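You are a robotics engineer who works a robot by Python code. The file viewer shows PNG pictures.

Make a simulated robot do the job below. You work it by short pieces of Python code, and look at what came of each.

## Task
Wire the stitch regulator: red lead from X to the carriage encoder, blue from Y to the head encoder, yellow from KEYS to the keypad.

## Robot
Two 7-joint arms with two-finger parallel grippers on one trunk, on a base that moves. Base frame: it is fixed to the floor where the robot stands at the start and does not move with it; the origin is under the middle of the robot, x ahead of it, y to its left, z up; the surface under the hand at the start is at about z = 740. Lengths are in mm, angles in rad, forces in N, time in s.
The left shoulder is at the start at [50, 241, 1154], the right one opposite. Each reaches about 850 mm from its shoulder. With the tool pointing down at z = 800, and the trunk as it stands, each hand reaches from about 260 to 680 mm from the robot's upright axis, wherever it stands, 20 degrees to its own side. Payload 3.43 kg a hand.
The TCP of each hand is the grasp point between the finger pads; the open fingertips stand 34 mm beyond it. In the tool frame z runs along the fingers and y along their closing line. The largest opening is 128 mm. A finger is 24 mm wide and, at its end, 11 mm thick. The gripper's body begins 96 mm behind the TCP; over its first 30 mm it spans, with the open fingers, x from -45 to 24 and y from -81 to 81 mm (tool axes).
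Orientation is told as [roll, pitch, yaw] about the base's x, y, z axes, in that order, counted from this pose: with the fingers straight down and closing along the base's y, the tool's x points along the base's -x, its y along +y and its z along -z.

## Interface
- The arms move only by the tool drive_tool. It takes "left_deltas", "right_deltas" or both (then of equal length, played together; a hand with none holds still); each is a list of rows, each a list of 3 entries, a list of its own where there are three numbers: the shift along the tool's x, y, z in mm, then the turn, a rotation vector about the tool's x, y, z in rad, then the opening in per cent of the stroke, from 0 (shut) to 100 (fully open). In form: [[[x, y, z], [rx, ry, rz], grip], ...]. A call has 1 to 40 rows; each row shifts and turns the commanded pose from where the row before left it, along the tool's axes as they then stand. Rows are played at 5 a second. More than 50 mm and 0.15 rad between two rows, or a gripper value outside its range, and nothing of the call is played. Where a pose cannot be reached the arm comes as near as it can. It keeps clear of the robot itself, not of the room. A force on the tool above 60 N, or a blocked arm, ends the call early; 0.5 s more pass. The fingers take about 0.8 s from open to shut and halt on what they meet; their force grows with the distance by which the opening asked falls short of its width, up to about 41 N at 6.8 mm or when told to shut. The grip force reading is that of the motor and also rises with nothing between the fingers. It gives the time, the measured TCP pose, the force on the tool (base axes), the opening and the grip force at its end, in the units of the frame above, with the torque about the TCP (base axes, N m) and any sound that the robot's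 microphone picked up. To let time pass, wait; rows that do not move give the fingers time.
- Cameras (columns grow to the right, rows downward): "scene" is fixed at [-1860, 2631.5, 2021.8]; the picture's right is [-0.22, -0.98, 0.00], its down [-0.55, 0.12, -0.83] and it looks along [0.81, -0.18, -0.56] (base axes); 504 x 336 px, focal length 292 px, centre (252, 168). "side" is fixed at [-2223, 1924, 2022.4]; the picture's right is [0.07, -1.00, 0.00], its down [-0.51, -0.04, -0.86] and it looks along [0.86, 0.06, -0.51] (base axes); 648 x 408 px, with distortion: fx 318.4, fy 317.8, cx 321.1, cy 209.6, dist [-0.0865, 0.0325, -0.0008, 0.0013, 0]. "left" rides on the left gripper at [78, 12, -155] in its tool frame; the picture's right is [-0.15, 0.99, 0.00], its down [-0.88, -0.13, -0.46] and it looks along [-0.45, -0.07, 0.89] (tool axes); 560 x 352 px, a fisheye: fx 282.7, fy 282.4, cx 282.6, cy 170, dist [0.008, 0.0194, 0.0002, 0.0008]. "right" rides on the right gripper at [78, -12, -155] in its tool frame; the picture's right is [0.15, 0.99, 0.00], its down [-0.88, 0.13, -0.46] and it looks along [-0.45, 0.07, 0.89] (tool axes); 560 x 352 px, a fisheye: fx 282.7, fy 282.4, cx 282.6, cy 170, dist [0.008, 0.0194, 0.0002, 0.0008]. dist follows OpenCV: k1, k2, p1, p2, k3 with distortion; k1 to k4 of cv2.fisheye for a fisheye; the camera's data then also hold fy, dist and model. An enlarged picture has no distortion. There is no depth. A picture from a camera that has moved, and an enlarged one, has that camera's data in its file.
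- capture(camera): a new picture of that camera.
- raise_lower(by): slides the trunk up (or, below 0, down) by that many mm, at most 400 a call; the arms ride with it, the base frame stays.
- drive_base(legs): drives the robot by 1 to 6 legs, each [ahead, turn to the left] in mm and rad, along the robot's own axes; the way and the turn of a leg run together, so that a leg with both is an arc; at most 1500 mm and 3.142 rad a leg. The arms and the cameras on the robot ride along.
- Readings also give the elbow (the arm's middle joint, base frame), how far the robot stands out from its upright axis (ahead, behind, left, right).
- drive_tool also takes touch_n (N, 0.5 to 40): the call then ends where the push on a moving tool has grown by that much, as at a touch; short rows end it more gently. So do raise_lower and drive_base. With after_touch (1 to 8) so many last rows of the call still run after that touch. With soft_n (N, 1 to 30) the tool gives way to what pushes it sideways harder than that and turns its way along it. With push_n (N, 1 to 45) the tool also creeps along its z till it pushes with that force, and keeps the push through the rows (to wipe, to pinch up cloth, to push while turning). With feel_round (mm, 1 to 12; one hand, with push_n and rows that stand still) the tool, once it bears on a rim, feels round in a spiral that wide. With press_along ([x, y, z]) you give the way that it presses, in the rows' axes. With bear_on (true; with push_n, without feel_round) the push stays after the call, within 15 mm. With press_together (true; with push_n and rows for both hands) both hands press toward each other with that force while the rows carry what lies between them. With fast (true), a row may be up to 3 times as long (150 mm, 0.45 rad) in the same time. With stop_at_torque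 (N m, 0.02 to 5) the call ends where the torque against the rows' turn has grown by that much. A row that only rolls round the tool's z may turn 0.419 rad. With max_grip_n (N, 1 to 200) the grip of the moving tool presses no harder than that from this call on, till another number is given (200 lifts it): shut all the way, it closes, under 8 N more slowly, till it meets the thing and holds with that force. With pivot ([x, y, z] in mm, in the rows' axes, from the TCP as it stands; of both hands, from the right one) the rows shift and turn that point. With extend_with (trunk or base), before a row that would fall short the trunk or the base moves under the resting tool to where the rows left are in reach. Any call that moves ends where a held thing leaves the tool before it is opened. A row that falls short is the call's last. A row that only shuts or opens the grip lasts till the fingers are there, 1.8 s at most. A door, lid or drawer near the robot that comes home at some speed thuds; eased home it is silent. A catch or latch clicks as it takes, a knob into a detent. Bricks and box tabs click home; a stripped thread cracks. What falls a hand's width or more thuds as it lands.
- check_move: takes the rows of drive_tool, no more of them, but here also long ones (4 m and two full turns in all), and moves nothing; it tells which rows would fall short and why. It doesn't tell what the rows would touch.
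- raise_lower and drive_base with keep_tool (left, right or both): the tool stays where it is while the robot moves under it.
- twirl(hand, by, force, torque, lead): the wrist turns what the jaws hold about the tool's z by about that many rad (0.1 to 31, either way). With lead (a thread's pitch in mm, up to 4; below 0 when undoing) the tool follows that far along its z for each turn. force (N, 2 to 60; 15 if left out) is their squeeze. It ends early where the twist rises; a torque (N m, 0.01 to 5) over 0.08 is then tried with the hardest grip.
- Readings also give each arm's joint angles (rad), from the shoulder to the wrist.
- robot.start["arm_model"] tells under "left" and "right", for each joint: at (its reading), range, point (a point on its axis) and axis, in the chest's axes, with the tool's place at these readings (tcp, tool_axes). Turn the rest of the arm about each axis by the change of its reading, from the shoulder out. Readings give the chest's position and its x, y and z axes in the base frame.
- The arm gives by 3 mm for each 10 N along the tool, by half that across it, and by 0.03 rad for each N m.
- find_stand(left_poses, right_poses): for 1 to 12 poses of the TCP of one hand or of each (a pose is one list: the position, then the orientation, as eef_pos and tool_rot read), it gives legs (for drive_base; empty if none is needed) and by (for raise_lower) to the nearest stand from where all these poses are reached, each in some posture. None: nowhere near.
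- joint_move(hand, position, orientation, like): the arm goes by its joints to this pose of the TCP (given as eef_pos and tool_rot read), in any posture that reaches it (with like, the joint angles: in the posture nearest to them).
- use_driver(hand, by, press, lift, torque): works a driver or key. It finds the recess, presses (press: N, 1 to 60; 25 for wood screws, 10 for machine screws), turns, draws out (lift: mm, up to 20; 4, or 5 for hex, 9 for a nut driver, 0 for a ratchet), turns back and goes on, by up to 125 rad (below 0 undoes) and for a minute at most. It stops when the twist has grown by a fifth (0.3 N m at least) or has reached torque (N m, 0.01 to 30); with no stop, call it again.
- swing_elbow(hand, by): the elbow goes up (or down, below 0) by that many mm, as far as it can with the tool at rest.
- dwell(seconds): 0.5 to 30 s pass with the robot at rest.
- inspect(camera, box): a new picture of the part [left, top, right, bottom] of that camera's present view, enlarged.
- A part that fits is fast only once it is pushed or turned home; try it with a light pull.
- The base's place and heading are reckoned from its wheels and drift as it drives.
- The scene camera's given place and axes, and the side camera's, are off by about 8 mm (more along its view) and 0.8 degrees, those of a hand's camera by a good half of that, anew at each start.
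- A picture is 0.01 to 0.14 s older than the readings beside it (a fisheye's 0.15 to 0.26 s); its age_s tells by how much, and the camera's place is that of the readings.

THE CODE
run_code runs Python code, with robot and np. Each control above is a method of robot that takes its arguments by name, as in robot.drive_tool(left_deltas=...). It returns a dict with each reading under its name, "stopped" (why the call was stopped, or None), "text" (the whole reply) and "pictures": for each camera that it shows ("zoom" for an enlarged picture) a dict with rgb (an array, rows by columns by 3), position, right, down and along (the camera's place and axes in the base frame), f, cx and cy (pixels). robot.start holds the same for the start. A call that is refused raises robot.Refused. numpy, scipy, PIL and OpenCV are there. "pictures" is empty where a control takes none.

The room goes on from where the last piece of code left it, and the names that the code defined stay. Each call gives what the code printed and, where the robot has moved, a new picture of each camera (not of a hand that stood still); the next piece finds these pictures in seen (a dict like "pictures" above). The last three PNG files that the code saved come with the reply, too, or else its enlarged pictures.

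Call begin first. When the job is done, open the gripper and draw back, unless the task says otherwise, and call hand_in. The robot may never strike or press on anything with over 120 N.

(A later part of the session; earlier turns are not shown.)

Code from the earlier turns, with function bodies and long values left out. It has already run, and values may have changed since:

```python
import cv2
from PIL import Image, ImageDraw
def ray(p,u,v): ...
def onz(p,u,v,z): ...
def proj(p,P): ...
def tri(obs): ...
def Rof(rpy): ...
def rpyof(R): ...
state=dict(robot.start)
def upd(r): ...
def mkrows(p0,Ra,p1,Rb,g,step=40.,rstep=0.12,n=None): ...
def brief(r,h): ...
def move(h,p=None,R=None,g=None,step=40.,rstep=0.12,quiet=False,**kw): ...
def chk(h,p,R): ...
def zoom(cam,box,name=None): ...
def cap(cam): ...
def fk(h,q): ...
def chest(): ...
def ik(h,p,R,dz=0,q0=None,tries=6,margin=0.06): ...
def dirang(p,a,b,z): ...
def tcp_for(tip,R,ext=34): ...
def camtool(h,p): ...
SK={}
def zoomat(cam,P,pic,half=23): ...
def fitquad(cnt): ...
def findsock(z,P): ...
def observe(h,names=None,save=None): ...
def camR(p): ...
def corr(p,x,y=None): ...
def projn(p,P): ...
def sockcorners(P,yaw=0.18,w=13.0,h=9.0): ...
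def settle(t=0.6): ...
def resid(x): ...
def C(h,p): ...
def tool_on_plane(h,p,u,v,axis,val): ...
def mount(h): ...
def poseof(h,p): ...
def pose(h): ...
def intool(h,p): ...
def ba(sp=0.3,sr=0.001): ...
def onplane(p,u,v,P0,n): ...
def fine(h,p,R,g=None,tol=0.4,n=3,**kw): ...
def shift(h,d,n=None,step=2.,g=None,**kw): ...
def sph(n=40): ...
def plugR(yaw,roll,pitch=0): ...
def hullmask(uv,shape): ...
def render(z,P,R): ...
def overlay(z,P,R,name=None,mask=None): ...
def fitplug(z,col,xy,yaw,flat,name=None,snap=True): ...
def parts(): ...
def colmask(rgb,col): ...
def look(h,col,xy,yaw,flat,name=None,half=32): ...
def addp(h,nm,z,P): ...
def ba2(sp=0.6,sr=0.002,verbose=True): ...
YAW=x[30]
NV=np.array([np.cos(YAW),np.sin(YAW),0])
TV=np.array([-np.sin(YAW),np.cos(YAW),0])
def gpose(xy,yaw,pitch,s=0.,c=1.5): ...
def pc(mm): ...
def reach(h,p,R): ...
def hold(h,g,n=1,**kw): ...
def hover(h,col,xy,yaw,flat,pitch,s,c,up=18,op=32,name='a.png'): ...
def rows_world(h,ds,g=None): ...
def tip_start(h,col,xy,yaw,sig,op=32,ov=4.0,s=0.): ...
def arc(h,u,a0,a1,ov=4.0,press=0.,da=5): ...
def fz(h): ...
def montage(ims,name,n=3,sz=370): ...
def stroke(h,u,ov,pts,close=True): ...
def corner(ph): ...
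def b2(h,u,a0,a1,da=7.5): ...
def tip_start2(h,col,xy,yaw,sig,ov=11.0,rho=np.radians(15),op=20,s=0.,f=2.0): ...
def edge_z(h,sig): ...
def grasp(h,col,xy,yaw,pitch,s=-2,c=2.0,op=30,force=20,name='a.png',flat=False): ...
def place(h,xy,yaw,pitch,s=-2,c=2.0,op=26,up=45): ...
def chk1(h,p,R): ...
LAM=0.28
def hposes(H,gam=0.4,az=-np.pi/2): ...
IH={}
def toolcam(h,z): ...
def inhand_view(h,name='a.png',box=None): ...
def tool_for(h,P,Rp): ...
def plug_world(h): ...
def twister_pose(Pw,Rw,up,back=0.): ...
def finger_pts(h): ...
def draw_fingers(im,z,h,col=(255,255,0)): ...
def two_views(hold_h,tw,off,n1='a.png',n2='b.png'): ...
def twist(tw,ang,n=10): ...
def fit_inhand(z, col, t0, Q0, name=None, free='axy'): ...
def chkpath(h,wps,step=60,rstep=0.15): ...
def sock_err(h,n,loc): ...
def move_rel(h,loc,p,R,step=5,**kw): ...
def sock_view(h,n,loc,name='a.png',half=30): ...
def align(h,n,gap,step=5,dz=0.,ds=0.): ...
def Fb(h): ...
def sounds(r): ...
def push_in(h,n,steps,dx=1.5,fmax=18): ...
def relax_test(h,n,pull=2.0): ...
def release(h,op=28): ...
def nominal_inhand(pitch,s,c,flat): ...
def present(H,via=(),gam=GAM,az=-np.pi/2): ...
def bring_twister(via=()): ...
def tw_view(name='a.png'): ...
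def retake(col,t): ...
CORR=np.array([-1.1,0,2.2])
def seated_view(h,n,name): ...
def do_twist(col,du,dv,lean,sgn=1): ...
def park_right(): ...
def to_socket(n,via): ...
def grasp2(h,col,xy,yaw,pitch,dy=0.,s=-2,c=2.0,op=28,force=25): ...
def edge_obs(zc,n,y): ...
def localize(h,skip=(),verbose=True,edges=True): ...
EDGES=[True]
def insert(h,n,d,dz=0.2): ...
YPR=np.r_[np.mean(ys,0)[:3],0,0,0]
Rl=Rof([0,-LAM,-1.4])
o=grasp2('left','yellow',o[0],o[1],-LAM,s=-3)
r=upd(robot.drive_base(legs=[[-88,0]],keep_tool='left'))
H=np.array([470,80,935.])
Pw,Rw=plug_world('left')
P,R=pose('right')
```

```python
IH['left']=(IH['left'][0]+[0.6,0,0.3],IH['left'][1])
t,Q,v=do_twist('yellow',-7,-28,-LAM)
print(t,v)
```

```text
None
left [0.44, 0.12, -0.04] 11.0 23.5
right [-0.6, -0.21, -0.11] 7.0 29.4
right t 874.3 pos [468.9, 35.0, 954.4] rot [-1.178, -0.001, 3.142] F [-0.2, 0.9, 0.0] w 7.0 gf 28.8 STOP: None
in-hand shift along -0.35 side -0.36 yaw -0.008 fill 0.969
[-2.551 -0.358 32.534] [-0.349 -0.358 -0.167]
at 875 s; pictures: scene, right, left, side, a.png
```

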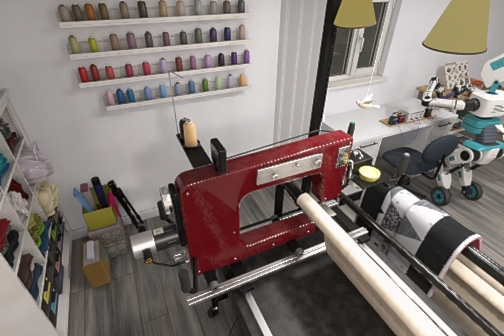

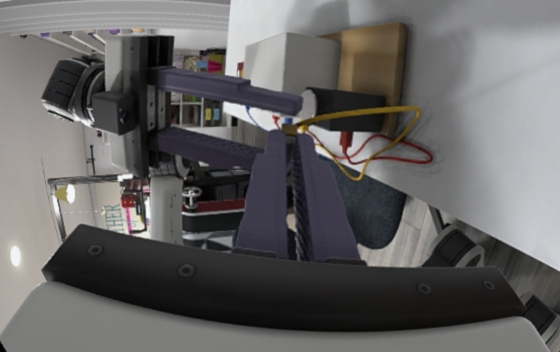

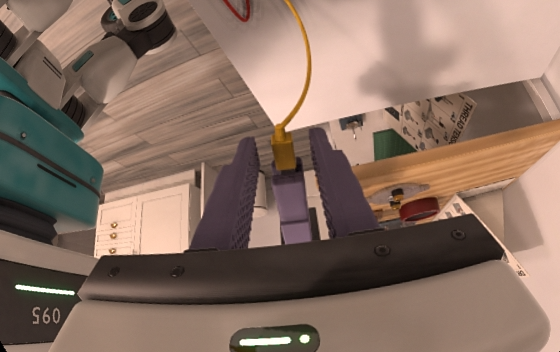

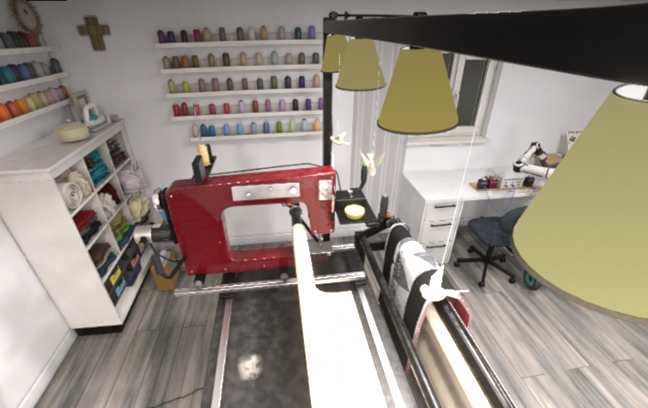

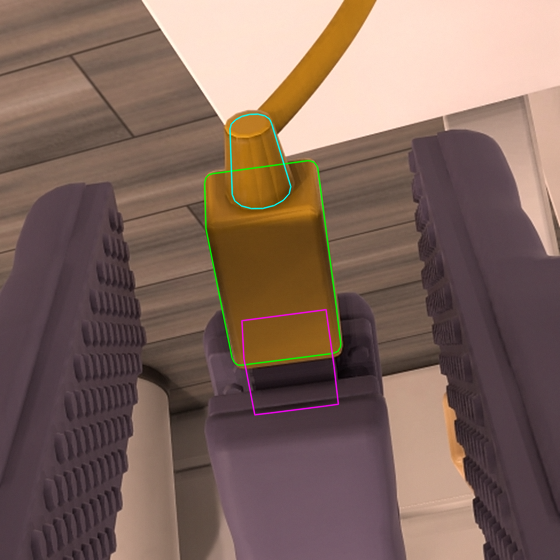

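```python
zi,z2=retake('yellow',t)
```

```text
None
in-hand shift along -0.36 side 0.26 yaw -0.011 fill 0.967
left [0.7, 0.05, -0.07] 13.3 40.8
right [-1.13, -0.34, -0.38] 7.0 29.0
at 883 s; pictures: scene, right, left, side, a.png, b.png, c.png
```

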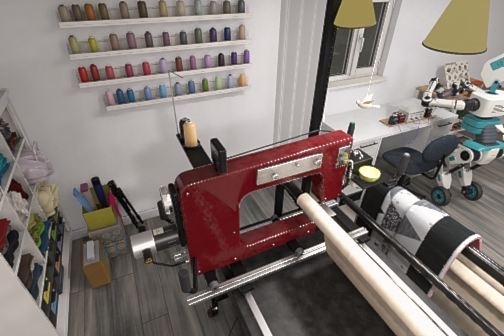

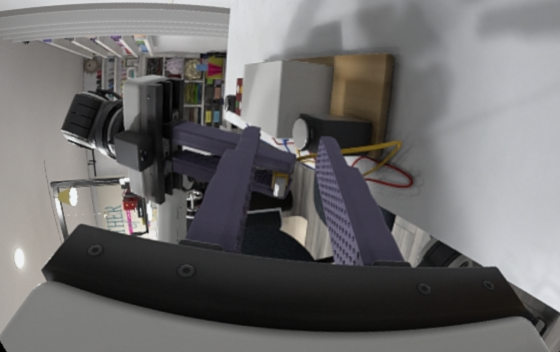

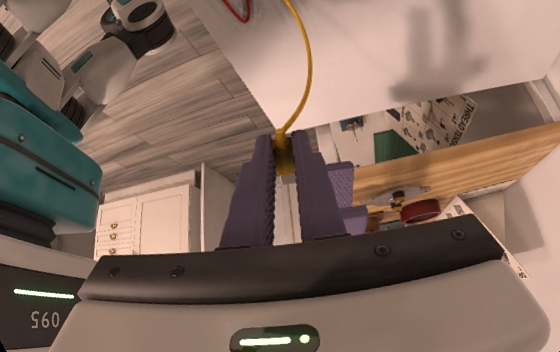

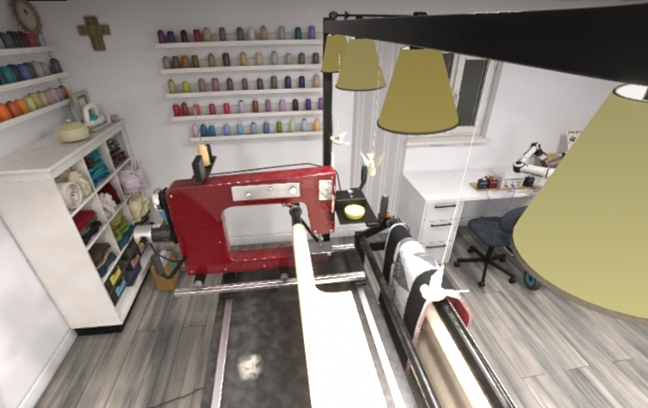

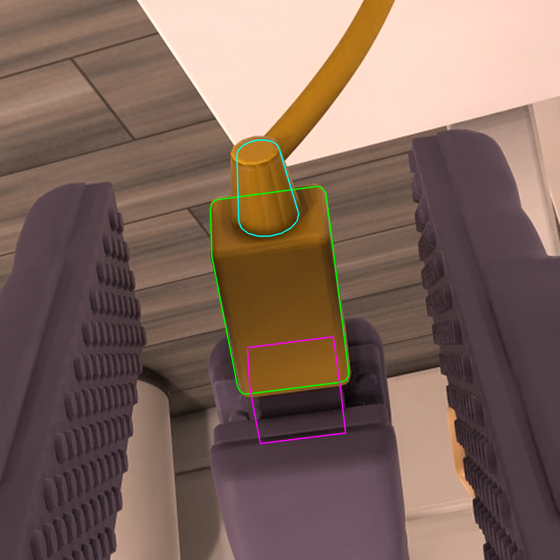

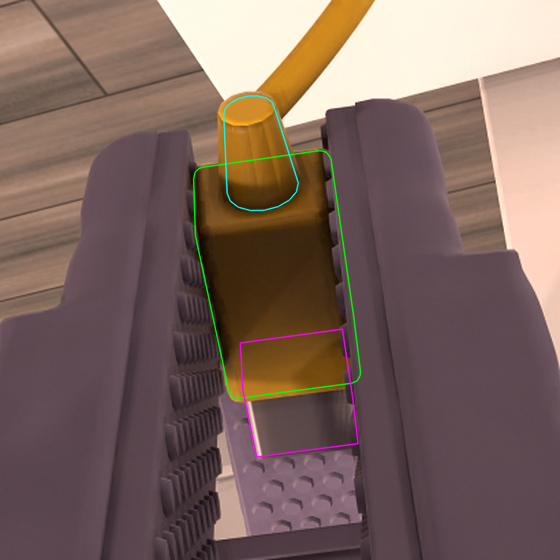

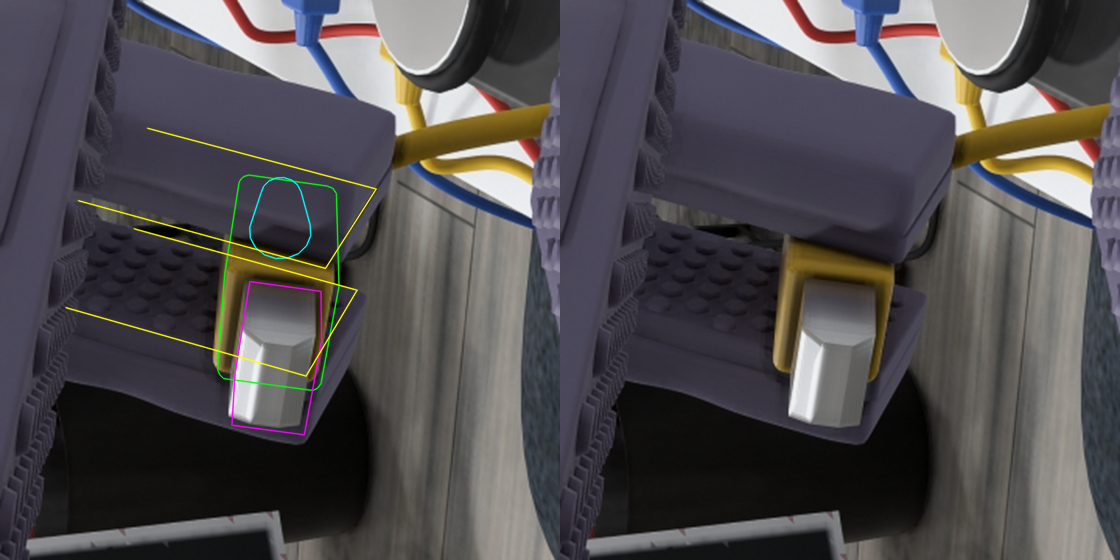

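```python
IH['left']=(IH['left'][0]+np.array(CORR)*0.8,IH['left'][1])
P,R=pose('right'); move('right',P-R[:,2]*100+[0,0,10],R); move('right',[440,-170,1000],Rof([0,0.5,-1.57]))
settle()
print(plug_world('left'))
via=[tool_for('left',[410,90,900],plugR(-0.7,0)),tool_for('left',[360,200,880],plugR(YAW,0)),tool_for('left',[335,380,880],plugR(YAW,0)),tool_for('left',[320,500,870],plugR(YAW,0))]
n='keypad'
wps=via+[tool_for('left',SK[n]-NV*55+[0,0,45],plugR(YAW,0))]
print(chkpath('left',wps+[tool_for('left',SK[n]-NV*38,plugR(YAW,0)),tool_for('left',SK[n]-NV*8,plugR(YAW,0))]))
print(state['left_joints'] if 'left_joints' in state else [k for k in state])
```

```text
right t 883.7 pos [514.9, -79.4, 1011.0] rot [-1.179, 0.002, -3.139] F [0.2, 0.4, 0.3] w 40.1 gf 0.0 STOP: None
right t 887.0 pos [440.1, -170.5, 1000.2] rot [0.002, 0.503, -1.574] F [0.0, -0.5, -0.7] w 40.1 gf 0.1 STOP: None
(array([468.886,  78.369, 933.854]), array([[-0.002,  1.   ,  0.002],
       [-0.922, -0.002,  0.387],
       [ 0.387, -0.001,  0.922]]))
every row is in reach
['stopped', 'text', 'clock', 'left_eef_pos', 'left_tool_rot', 'left_wrist_force', 'left_moment', 'left_gripper_width', 'left_grasp_force', 'left_joint angles', 'left_elbow', 'right_eef_pos', 'right_tool_rot', 'right_wrist_force', 'right_moment', 'right_gripper_width', 'right_grasp_force', 'right_joint angles', 'right_elbow', 'trunk travel left (down, up)', 'robot x, y, heading', 'stands out', 'chest position', 'chest axes', 'pictures', 'arm_model', "left joints allow a turn about the tool's z of", "right joints allow a turn about the tool's z of", 'stops so far', 'stopped in leg 1', 'left_mean force', 'right_mean force', 'stopped in row 21 (right hand)', 'stopped in row 14 (right hand)', 'stopped in row 12 (right hand)', 'stopped in row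 13 (right hand)', 'stopped in row 10 (right hand)', 'stopped in row 18 (right hand)', 'stopped in row 11 (right hand)', 'heard', 'right hand out of reach, approached as far as the arm can', 'left hand out of reach, approached as far as the arm can', 'stopped in row 8 (left hand)']
at 888 s; pictures: scene, right, side
```

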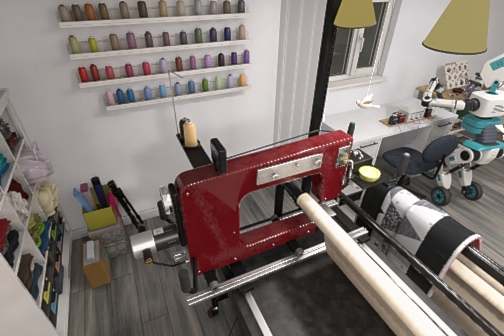

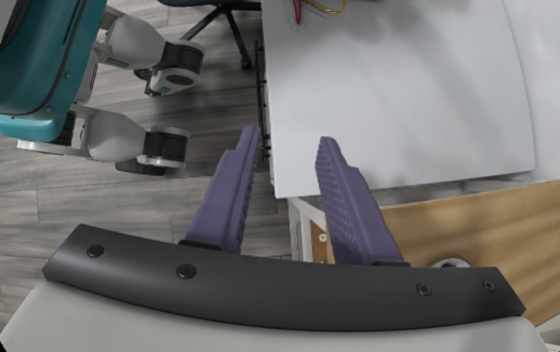

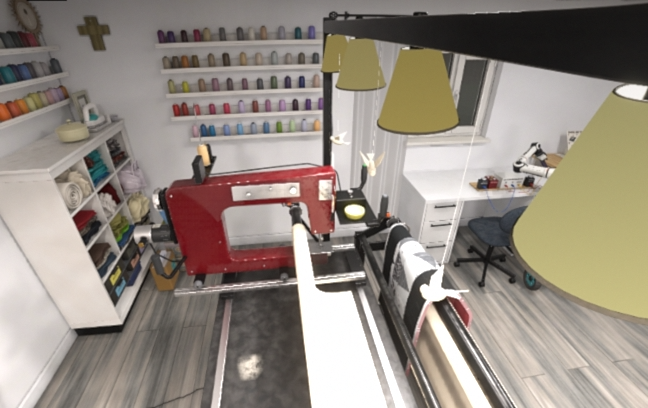

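```python
for p,R in via[:2]:
    r=move('left',p,R,step=15,rstep=0.1)
    assert not r['stopped']
settle();print(state['left_joint angles'],plug_world('left')[0])
```

```text
left t 889.9 pos [401.3, 98.4, 925.8] rot [0.003, -0.28, -0.699] F [0.7, 0.1, 0.2] w 13.3 gf 40.8 STOP: None
left t 892.2 pos [348.6, 197.1, 906.2] rot [0.001, -0.279, 0.178] F [0.2, 0.0, -0.6] w 13.3 gf 41.1 STOP: None
[1.587, 0.92, -1.272, 2.421, 1.531, -1.794, 1.641] [361.524 200.629 880.353]
at 893 s; pictures: scene, left, side
```

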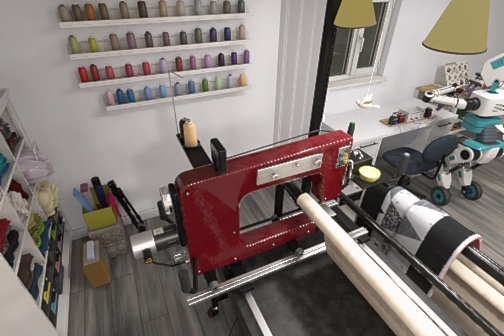

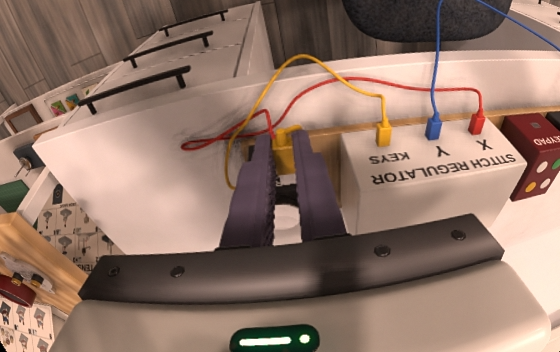

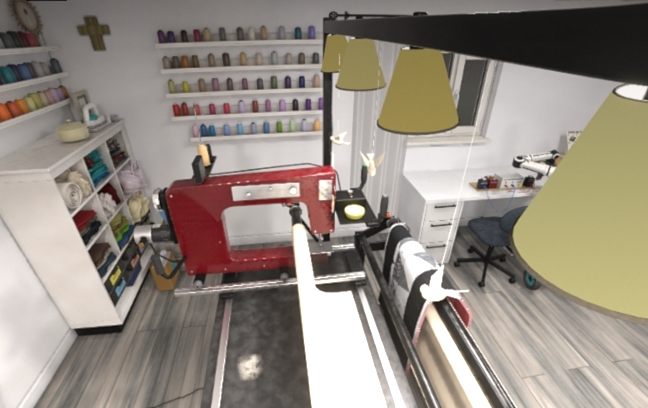

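```python
z=zoom('left',[170,40,370,240]);Image.fromarray(z['rgb']).save('a.png')
p_,R_=pose('right');print(p_)
```

```text
[ 439.375 -173.074 1000.368]
at 893 s; pictures: a.png
```

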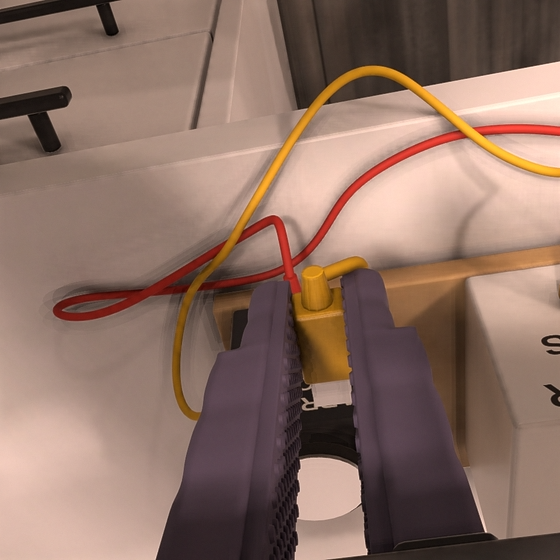

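```python
for pit in (0.5,0.2,0.0,-0.2,0.8,1.1):
    R=Rof([0,pit,-1.57]);print(pit,(R@np.array([-0.45,0.07,0.89])).round(2),R[:,2].round(2),reach('right',[400,-130,930],R))
for yaw in (1.57,):
  for pit in (-0.9,-1.2,-1.5):
    R=Rof([0,pit,yaw]);print(pit,(R@np.array([-0.45,0.07,0.89])).round(2),R[:,2].round(2),reach('right',[400,-130,930],R))
```

```text
0.5 [ 0.07  0.03 -1.  ] [-0.    0.48 -0.88] True
0.2 [ 0.07 -0.26 -0.96] [-0.    0.2  -0.98] True
0.0 [ 0.07 -0.45 -0.89] [ 0.  0. -1.] True
-0.2 [ 0.07 -0.62 -0.78] [ 0.   -0.2  -0.98] True
0.8 [ 0.07  0.32 -0.94] [-0.    0.72 -0.7 ] True
1.1 [ 0.07  0.59 -0.8 ] [-0.    0.89 -0.45] True
-0.9 [-0.07  0.98 -0.2 ] [ 0.    0.78 -0.62] True
-1.2 [-0.07  0.99  0.1 ] [ 0.    0.93 -0.36] True
-1.5 [-0.07  0.92  0.39] [ 0.    1.   -0.07] True
at 893 s; pictures: scene, side
```

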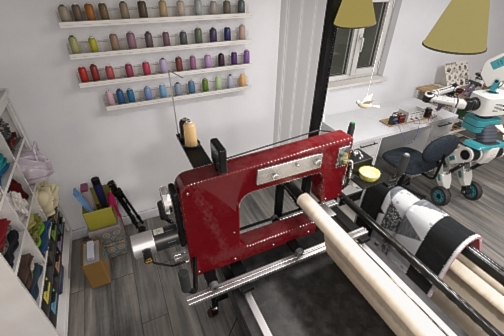

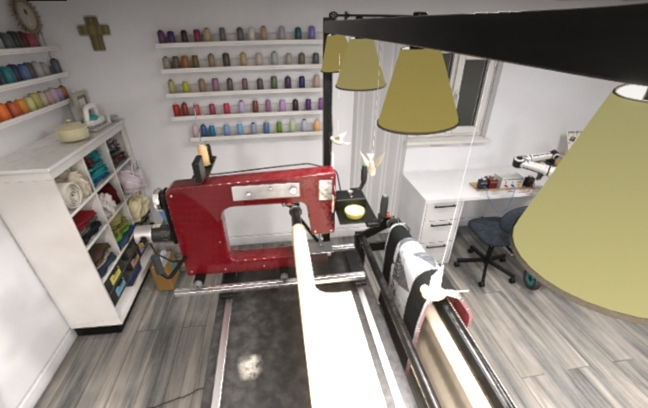

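```python
R=Rof([0,1.25,-1.57]);print(chkpath('right',[(np.array([420,-60,900.]),R)]))
r=move('right',[420,-60,900],R,step=25,rstep=0.1);settle()
pic=C('right',cap('right'));z=zoomat('right',np.array([390,190,820.]),pic,130);Image.fromarray(z['rgb']).save('a.png')
```

```text
every row is in reach
right t 894.7 pos [419.6, -56.5, 898.3] rot [-0.001, 1.255, -1.57] F [-0.9, 0.2, 0.0] w 40.1 gf 0.1 STOP: None
Traceback (most recent call last):
  File "code120", line 3, in <module>
    pic=C('right',cap('right'));z=zoomat('right',np.array([390,190,820.]),pic,130);Image.fromarray(z['rgb']).save('a.png')
                                                                                                   ~^^^^^^^
TypeError: 'NoneType' object is not subscriptable
at 895 s; pictures: scene, right, side
```

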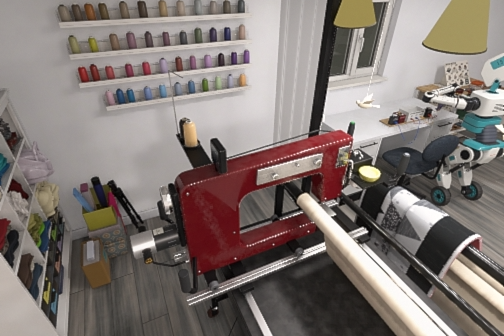

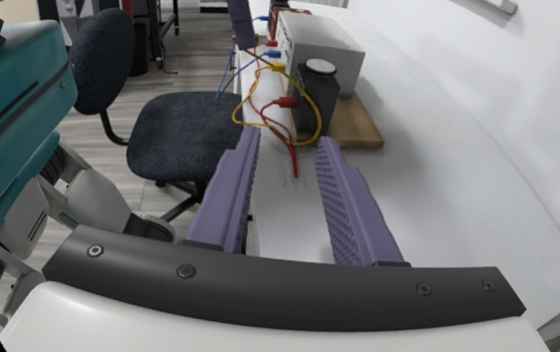

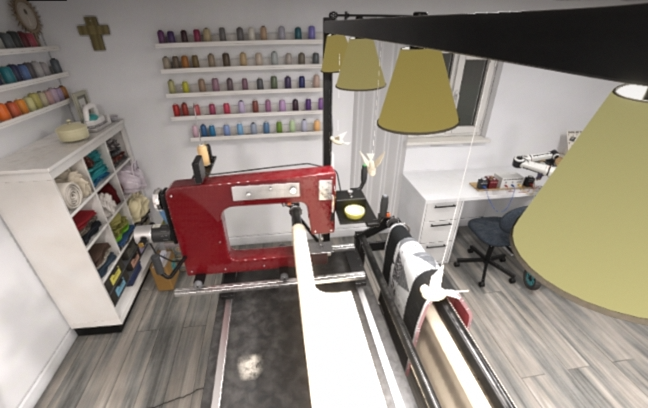

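```python
z=zoom('right',[200,10,380,190]);Image.fromarray(z['rgb']).save('a.png')
```

```text
at 895 s; pictures: a.png
```

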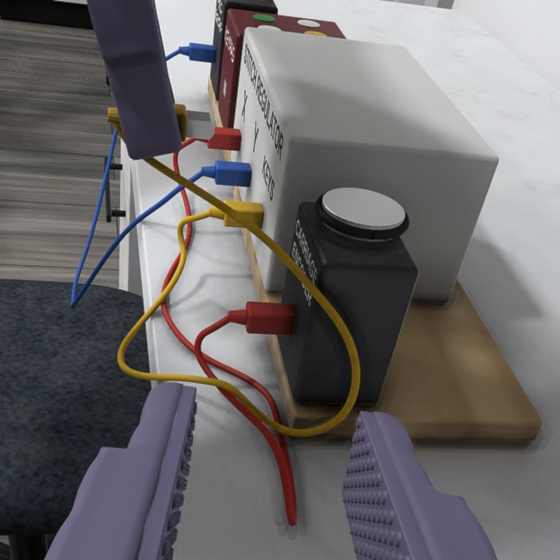

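```python
wp=[tool_for('left',[330,200,960],plugR(YAW,0)),tool_for('left',[310,260,1020],plugR(YAW,0))]
print(chkpath('left',wp))
r=move('left',*wp[0],step=12,touch_n=3);settle()
z=zoom('right',[190,0,390,200]);Image.fromarray(z['rgb']).save('a.png')
r=move('left',*wp[1],step=12,touch_n=3);settle()
z=zoom('right',[190,0,390,200]);Image.fromarray(z['rgb']).save('b.png')
print(state['left_joint angles'])
```

```text
every row is in reach
left t 899.2 pos [316.5, 198.8, 984.4] rot [-0.001, -0.279, 0.176] F [0.5, -0.3, 0.1] w 13.3 gf 41.0 STOP: None
left t 903.8 pos [298.5, 256.6, 1044.5] rot [-0.001, -0.271, 0.184] F [-0.4, -0.1, -0.6] w 13.3 gf 40.5 STOP: None
[2.135, 1.107, -1.251, 2.307, 2.07, -1.943, 1.478]
at 904 s; pictures: scene, left, side, a.png, b.png
```

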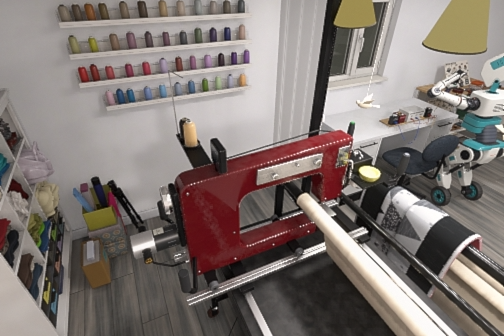

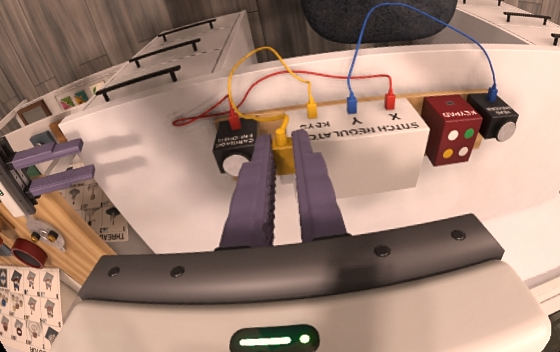

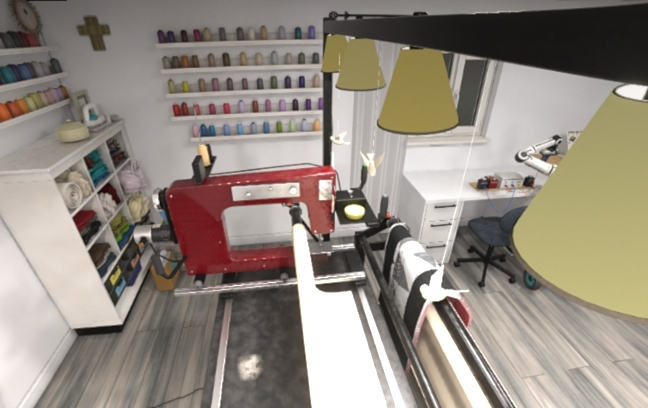

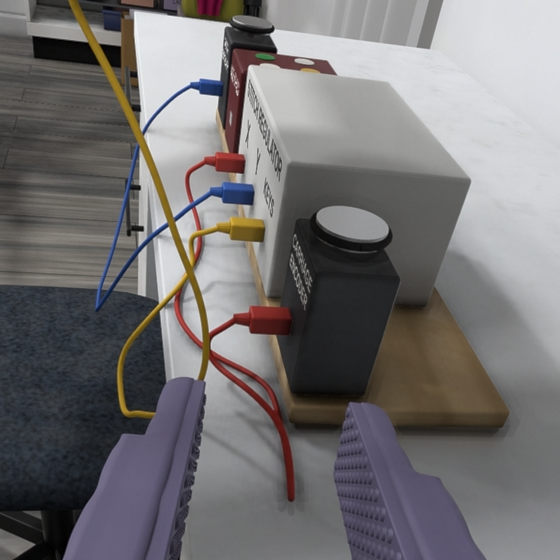

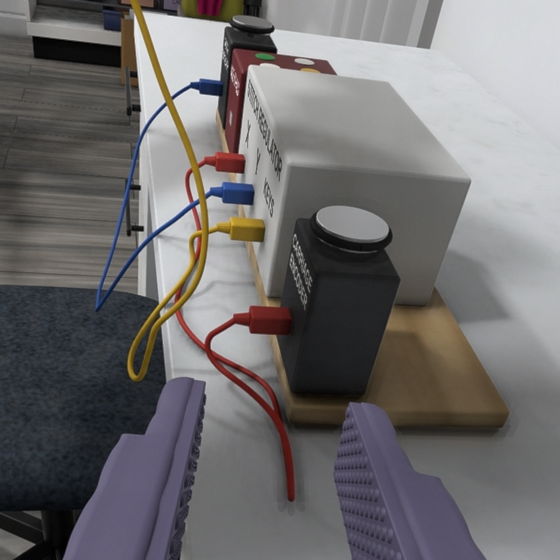

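```python
wp=[tool_for('left',[290,400,1000],plugR(YAW,0)),tool_for('left',[280,520,930],plugR(YAW,0))]
print(chkpath('left',wp+[tool_for('left',SK['keypad']-NV*55+[0,0,45],plugR(YAW,0)),tool_for('left',SK['keypad']-NV*8,plugR(YAW,0))]))
r=move('left',*wp[0],step=12,touch_n=3);settle()
z=zoom('right',[190,0,390,200]);Image.fromarray(z['rgb']).save('a.png')
if not r['stopped']:
    r=move('left',*wp[1],step=12,touch_n=3);settle()
    z=zoom('right',[190,0,390,200]);Image.fromarray(z['rgb']).save('b.png')
print(state['left_joint angles'])
```

```text
left hand would fall short: row 3, 4, 5, 6, 7 (row 3: joint 6 at its end (1 is at the shoulder); short by 31.0 mm and 0.0 rad; another posture of the arm reaches the last pose; with extend_with the robot looks for a place from which the rows are in reach)
left t 909.5 pos [280.7, 370.3, 1029.3] rot [-0.002, -0.275, 0.183] F [-0.7, -0.3, -0.7] w 13.3 gf 41.2 STOP: None
left t 917.3 pos [266.9, 515.3, 954.2] rot [0.004, -0.282, 0.182] F [-0.3, -0.2, 0.5] w 13.3 gf 41.2 STOP: None
[1.805, 1.998, -1.288, 2.152, 1.669, -1.773, 0.332]
at 918 s; pictures: scene, left, side, a.png, b.png
```

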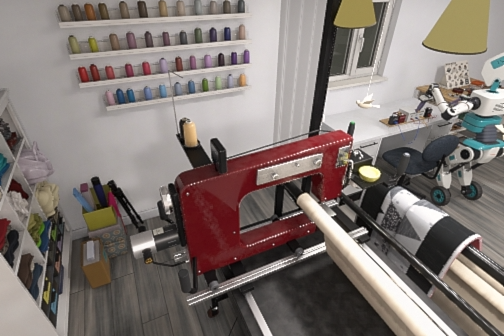

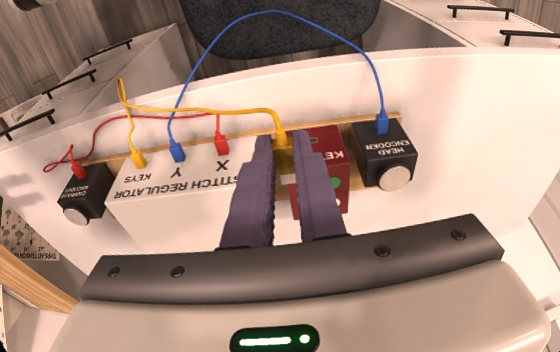

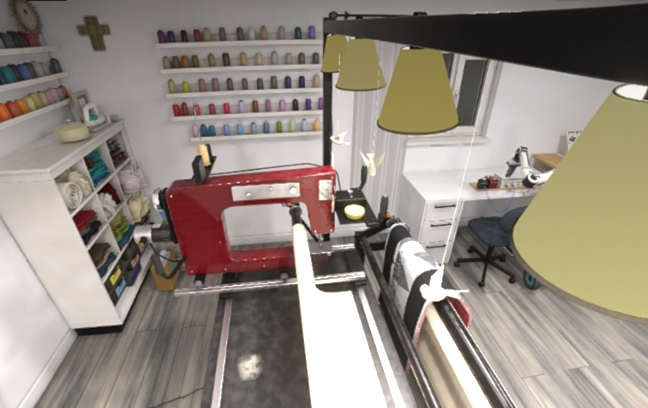

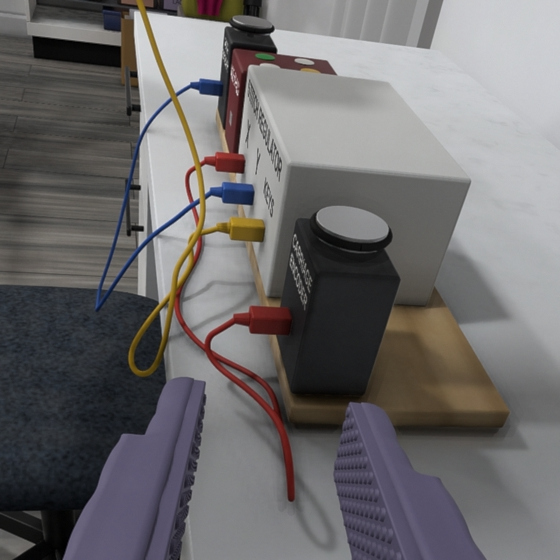

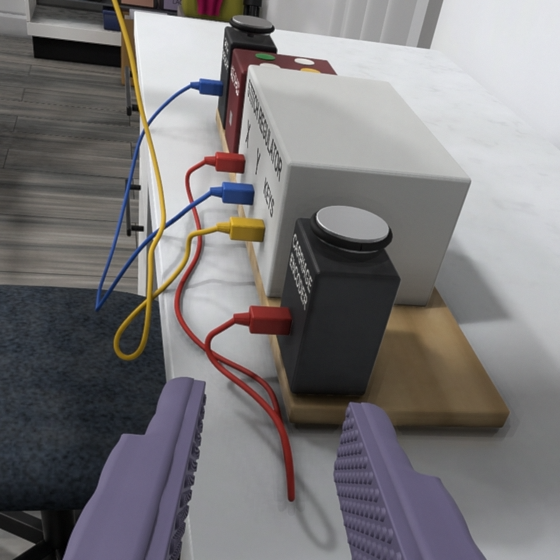

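```python
n='keypad'
wp=[tool_for('left',SK[n]-NV*60+[0,0,50]-TV*35,plugR(YAW,0))]
t=chkpath('left',wp+[tool_for('left',SK[n]-NV*55+[0,0,45]+TV*35,plugR(YAW,0)),tool_for('left',SK[n]-NV*38,plugR(YAW,0)),tool_for('left',SK[n]-NV*8,plugR(YAW,0))]);print(t)
assert 'every row' in t
r=move('left',*wp[0],step=10,touch_n=3);settle()
EDGES[0]=False;YPR_old=YPR.copy();print(YPR_old);YPR=np.zeros(6)
ys=[]
for k in range(2):
    loc=localize('left');ys.append(loc[2]);print(loc[2])
print(state['left_joint angles'])
z=zoomat('left',SK[n],C('left',cap('left')),40);Image.fromarray(z['rgb']).save('a.png')
```

```text
every row is in reach
left t 922.3 pos [306.1, 519.5, 862.6] rot [0.003, -0.279, 0.17] F [-1.0, -0.2, -0.3] w 13.3 gf 40.7 STOP: None
[ 0.334 -0.519 -1.315  0.     0.     0.   ]
loc [] res [] dP [0. 0. 0.] drot [0. 0. 0.]
[0. 0. 0. 0. 0. 0.]
loc [] res [] dP [0. 0. 0.] drot [0. 0. 0.]
[0. 0. 0. 0. 0. 0.]
[1.684, 1.969, -1.545, 2.133, 1.508, -1.442, 0.337]
at 923 s; pictures: scene, left, side, a.png
```

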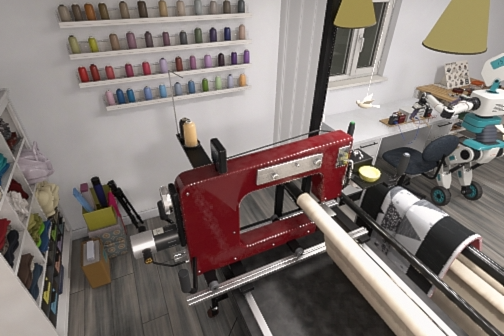

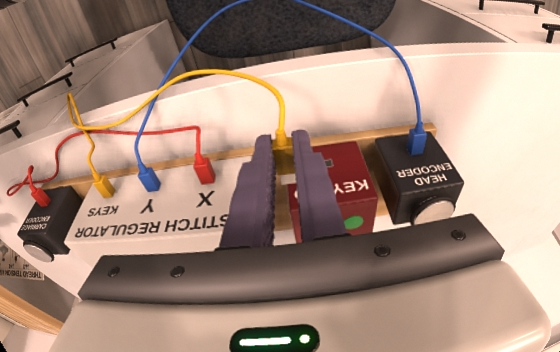

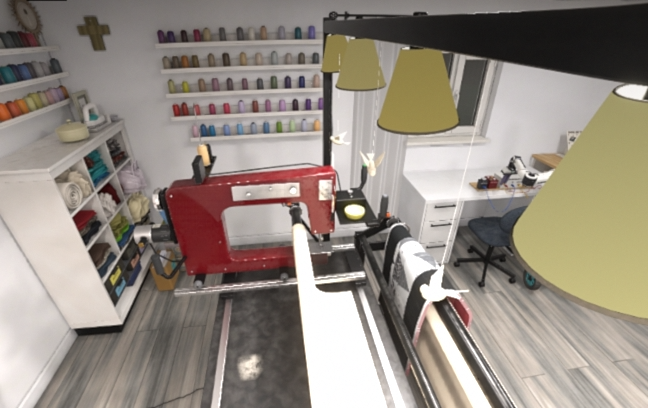

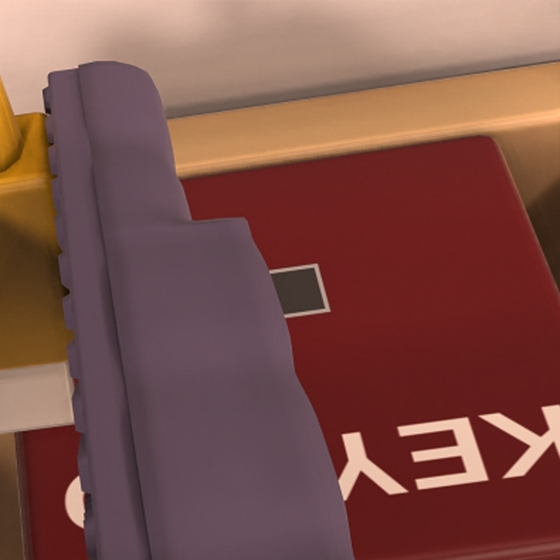

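```python
ys=[]
for i,(s,g,h_) in enumerate([(-50,55,40),(50,55,40)]):
    r=move('left',*tool_for('left',SK[n]-NV*g+[0,0,h_]+TV*s,plugR(YAW,0)),step=10,touch_n=3);settle()
    assert not r['stopped']
    loc=localize('left');ys.append(loc[2]);print(loc[2])
    z=C('left',zoomat('left',SK[n],C('left',cap('left')),30));im=z['rgb'].copy()
    cv2.polylines(im,[(projn(z,sockcorners(SK[n],YAW))*16).round().astype(np.int32)],True,(0,128,255),1,cv2.LINE_AA,4)
    Image.fromarray(im).save('ab'[i]+'.png')
print(state['left_joint angles'])
```

```text
left t 924.0 pos [311.4, 505.1, 853.6] rot [-0.004, -0.276, 0.184] F [-0.3, -0.6, -0.4] w 13.3 gf 41.2 STOP: None
loc ['keypad'] res [0.4] dP [-0.27  -0.517 -1.378] drot [-0.393  0.439 -0.18 ]
[-0.215 -0.445 -1.322 -0.     0.    -0.   ]
left t 929.0 pos [294.8, 603.3, 854.8] rot [0.0, -0.279, 0.183] F [-1.2, 0.6, 0.3] w 13.3 gf 41.4 STOP: None
loc [] res [] dP [0. 0. 0.] drot [0. 0. 0.]
[0. 0. 0. 0. 0. 0.]
[1.655, 2.002, -1.552, 1.873, 1.548, -1.393, 0.054]
at 930 s; pictures: scene, left, side, a.png, b.png
```

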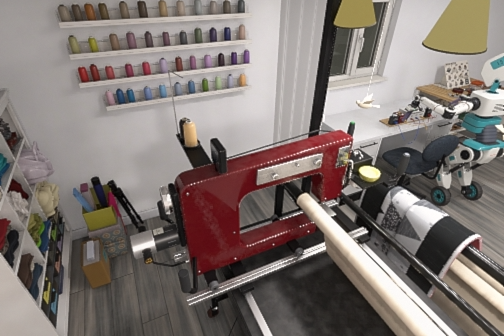

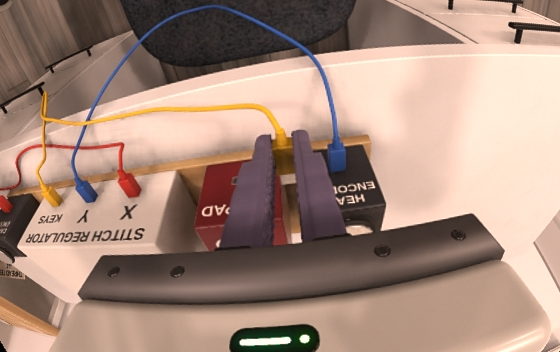

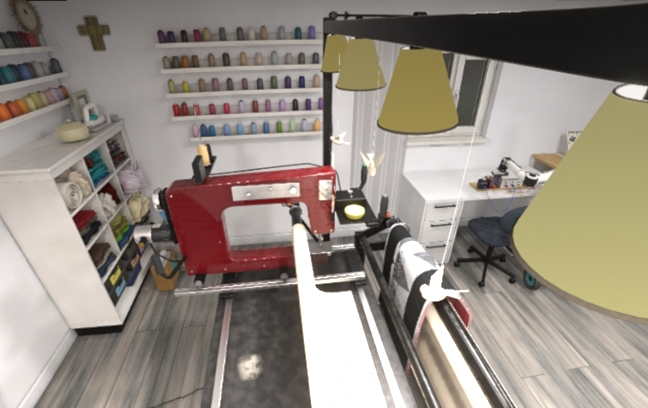

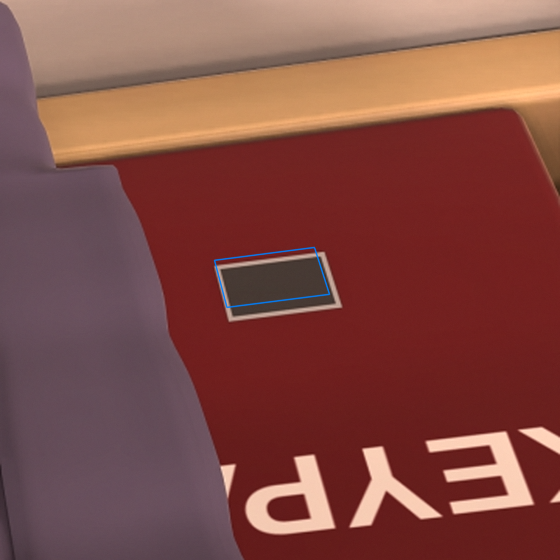

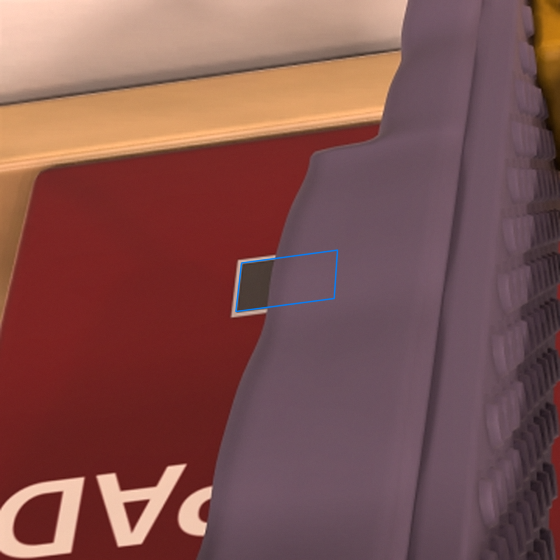

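```python
YPR=np.array([0.05,-0.48,-1.32,0,0,0])
r=move('left',*tool_for('left',SK[n]-NV*55+[0,0,40],plugR(YAW,0)),step=10,touch_n=3);assert not r['stopped']
r=move('left',*tool_for('left',SK[n]-NV*45+[0,0,10],plugR(YAW,0)),step=8,touch_n=3);assert not r['stopped'];settle()
EDGES[0]=False
loc,d=align('left',n,10,dz=0.2)
sock_view('left',n,loc,'b.png')
EDGES[0]=True
loc,d=align('left',n,5,dz=0.2)
z=sock_view('left',n,loc,'a.png');print(d,state['left_joint angles'],Fb('left'))
```

```text
left t 932.0 pos [303.0, 552.8, 852.9] rot [-0.004, -0.278, 0.176] F [-0.1, -0.3, 0.4] w 13.3 gf 41.1 STOP: None
left t 933.6 pos [315.4, 557.6, 825.4] rot [0.001, -0.28, 0.182] F [0.0, 0.3, -1.0] w 13.3 gf 40.9 STOP: None
loc [] res [] dP [ 0.05 -0.48 -1.32] drot [0. 0. 0.]
tip: gap 18.15 side 1.37 up 10.06 rot(roll,pitch,yaw) mrad [ 1.551 -0.325  2.3  ]
loc [] res [] dP [ 0.05 -0.48 -1.32] drot [0. 0. 0.]
tip: gap 11.10 side 0.17 up 1.65 rot(roll,pitch,yaw) mrad [ 2.995 -0.365  3.344]
edge res [ 0.5 -0.2  0.1  0.1 -0.6 -0.1 -0.1  0.4 -0.1]
loc [] res [] dP [ 0.056 -0.977 -1.361] drot [-0.237  0.005 -0.142]
tip: gap 11.18 side -0.33 up 1.61 rot(roll,pitch,yaw) mrad [ 2.763 -0.318  3.202]
edge res [-0.2  0.2  0.2  0.2 -0.5  0.1 -0.4  0.1  0.1]
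loc [] res [] dP [-0.396  0.034 -1.753] drot [0.153 0.327 0.235]
tip: gap 3.64 side 0.37 up -0.82 rot(roll,pitch,yaw) mrad [-5.972  2.116 -5.124]
[-3.645 -0.288 -0.824] [1.627, 1.904, -1.677, 1.944, 1.478, -1.258, 0.227] [ 0.  -0.4 -0.2]
at 937 s; pictures: scene, left, side, b.png, a.png
```

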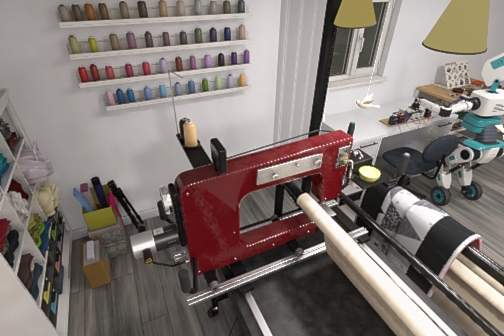

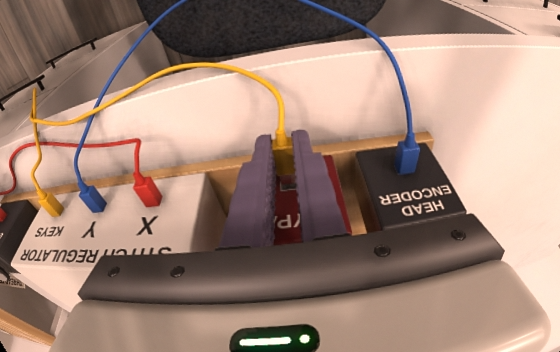

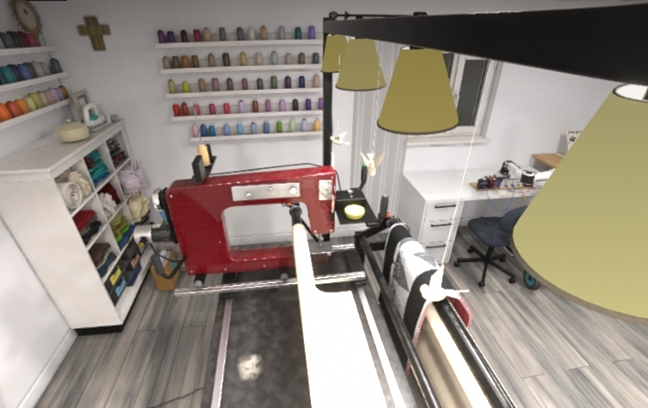

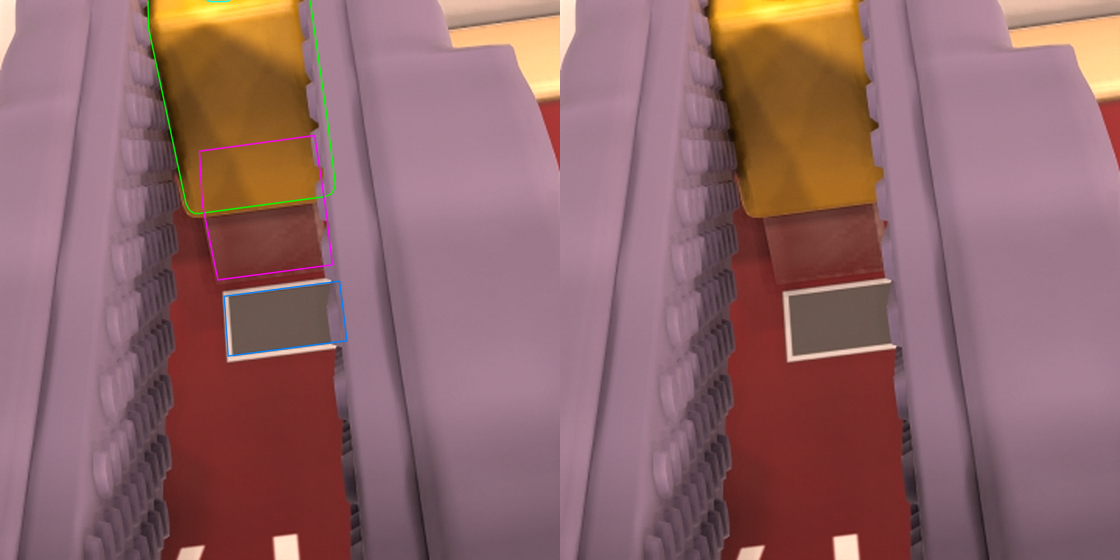

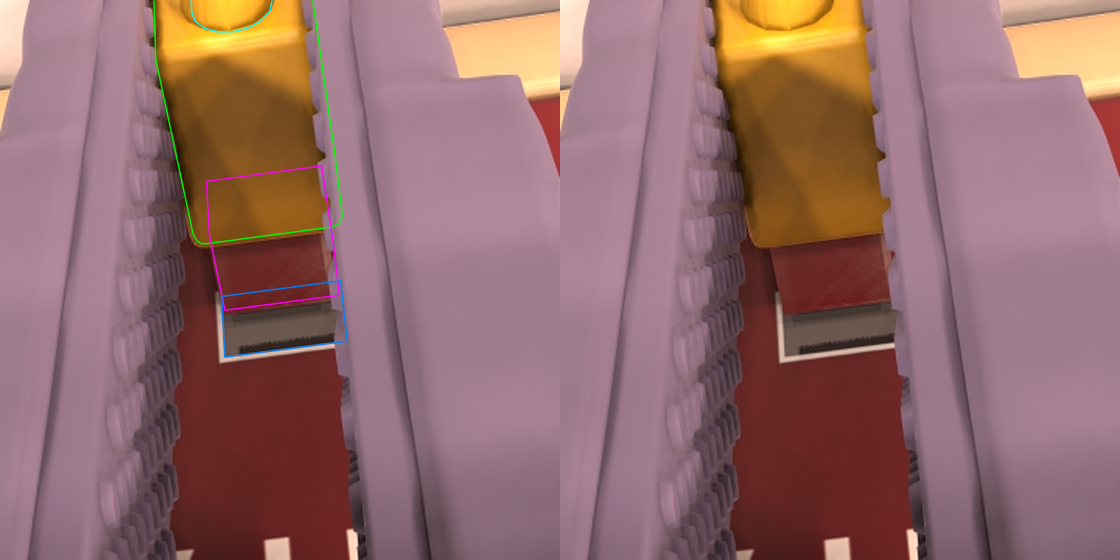

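```python
YPR=np.array([-0.1,-0.45,-1.5,0,0,0])
loc,snap=insert('left',n,d);print(snap)
z=sock_view('left',n,loc,'a.png')
```

```text
tip: gap 1.79 side 0.54 up -1.37 rot(roll,pitch,yaw) mrad [-6.379  1.265 -4.616]
0 F [ 0.2 -0.2 -0. ] None []
tip: gap -0.37 side -1.23 up -1.24 rot(roll,pitch,yaw) mrad [-7.249  3.087 -4.472]
1 F [-0.  -0.  -0.1] None []
tip: gap -4.11 side -0.24 up -3.02 rot(roll,pitch,yaw) mrad [-6.133 13.169 -2.841]
2 F [-2.2  0.5 -3.8] None []
tip: gap -3.95 side -0.32 up -1.61 rot(roll,pitch,yaw) mrad [-2.793  8.975 -3.072]
0 F [-3.4  1.5 -2.7] None []
tip: gap -6.42 side 0.99 up -2.83 rot(roll,pitch,yaw) mrad [-3.199  9.129 -3.716]
1 F [-2.7 -0.  -2.8] None []
tip: gap -6.78 side -0.71 up -1.90 rot(roll,pitch,yaw) mrad [-5.216  7.148 -3.445]
2 F [-4.2  1.5 -0.2] None []
tip: gap -7.89 side 0.58 up -1.88 rot(roll,pitch,yaw) mrad [-6.607  9.092 -5.147]
3 F [-5.7 -0.3 -0.4] None []
tip: gap -9.26 side -0.13 up -2.87 rot(roll,pitch,yaw) mrad [-8.48   8.547 -7.623]
4 F [-7.2 -1.2 -0.2] None []
tip: gap -9.61 side -0.10 up -2.94 rot(roll,pitch,yaw) mrad [-8.804  9.68  -7.798]
5 F [-8.1 -0.8  0.2] None []
tip: gap -12.99 side 0.14 up -2.44 rot(roll,pitch,yaw) mrad [-5.61  10.683 -2.769]
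6 F [-8.1 -0.   0.1] None []
tip: gap -13.12 side -0.65 up -2.23 rot(roll,pitch,yaw) mrad [-7.492  7.55  -5.049]
7 F [-7.9  0.5  1.7] None ['heard: snap']
tip: gap -12.86 side -1.04 up -2.40 rot(roll,pitch,yaw) mrad [-7.031 13.766 -3.965]
8 F [-10.6  -0.6   0.6] None []
tip: gap -13.16 side 1.21 up -2.79 rot(roll,pitch,yaw) mrad [-8.166 15.777 -2.028]
9 F [-12.5   0.    1.1] None []
True
at 956 s; pictures: scene, left, side, a.png
```

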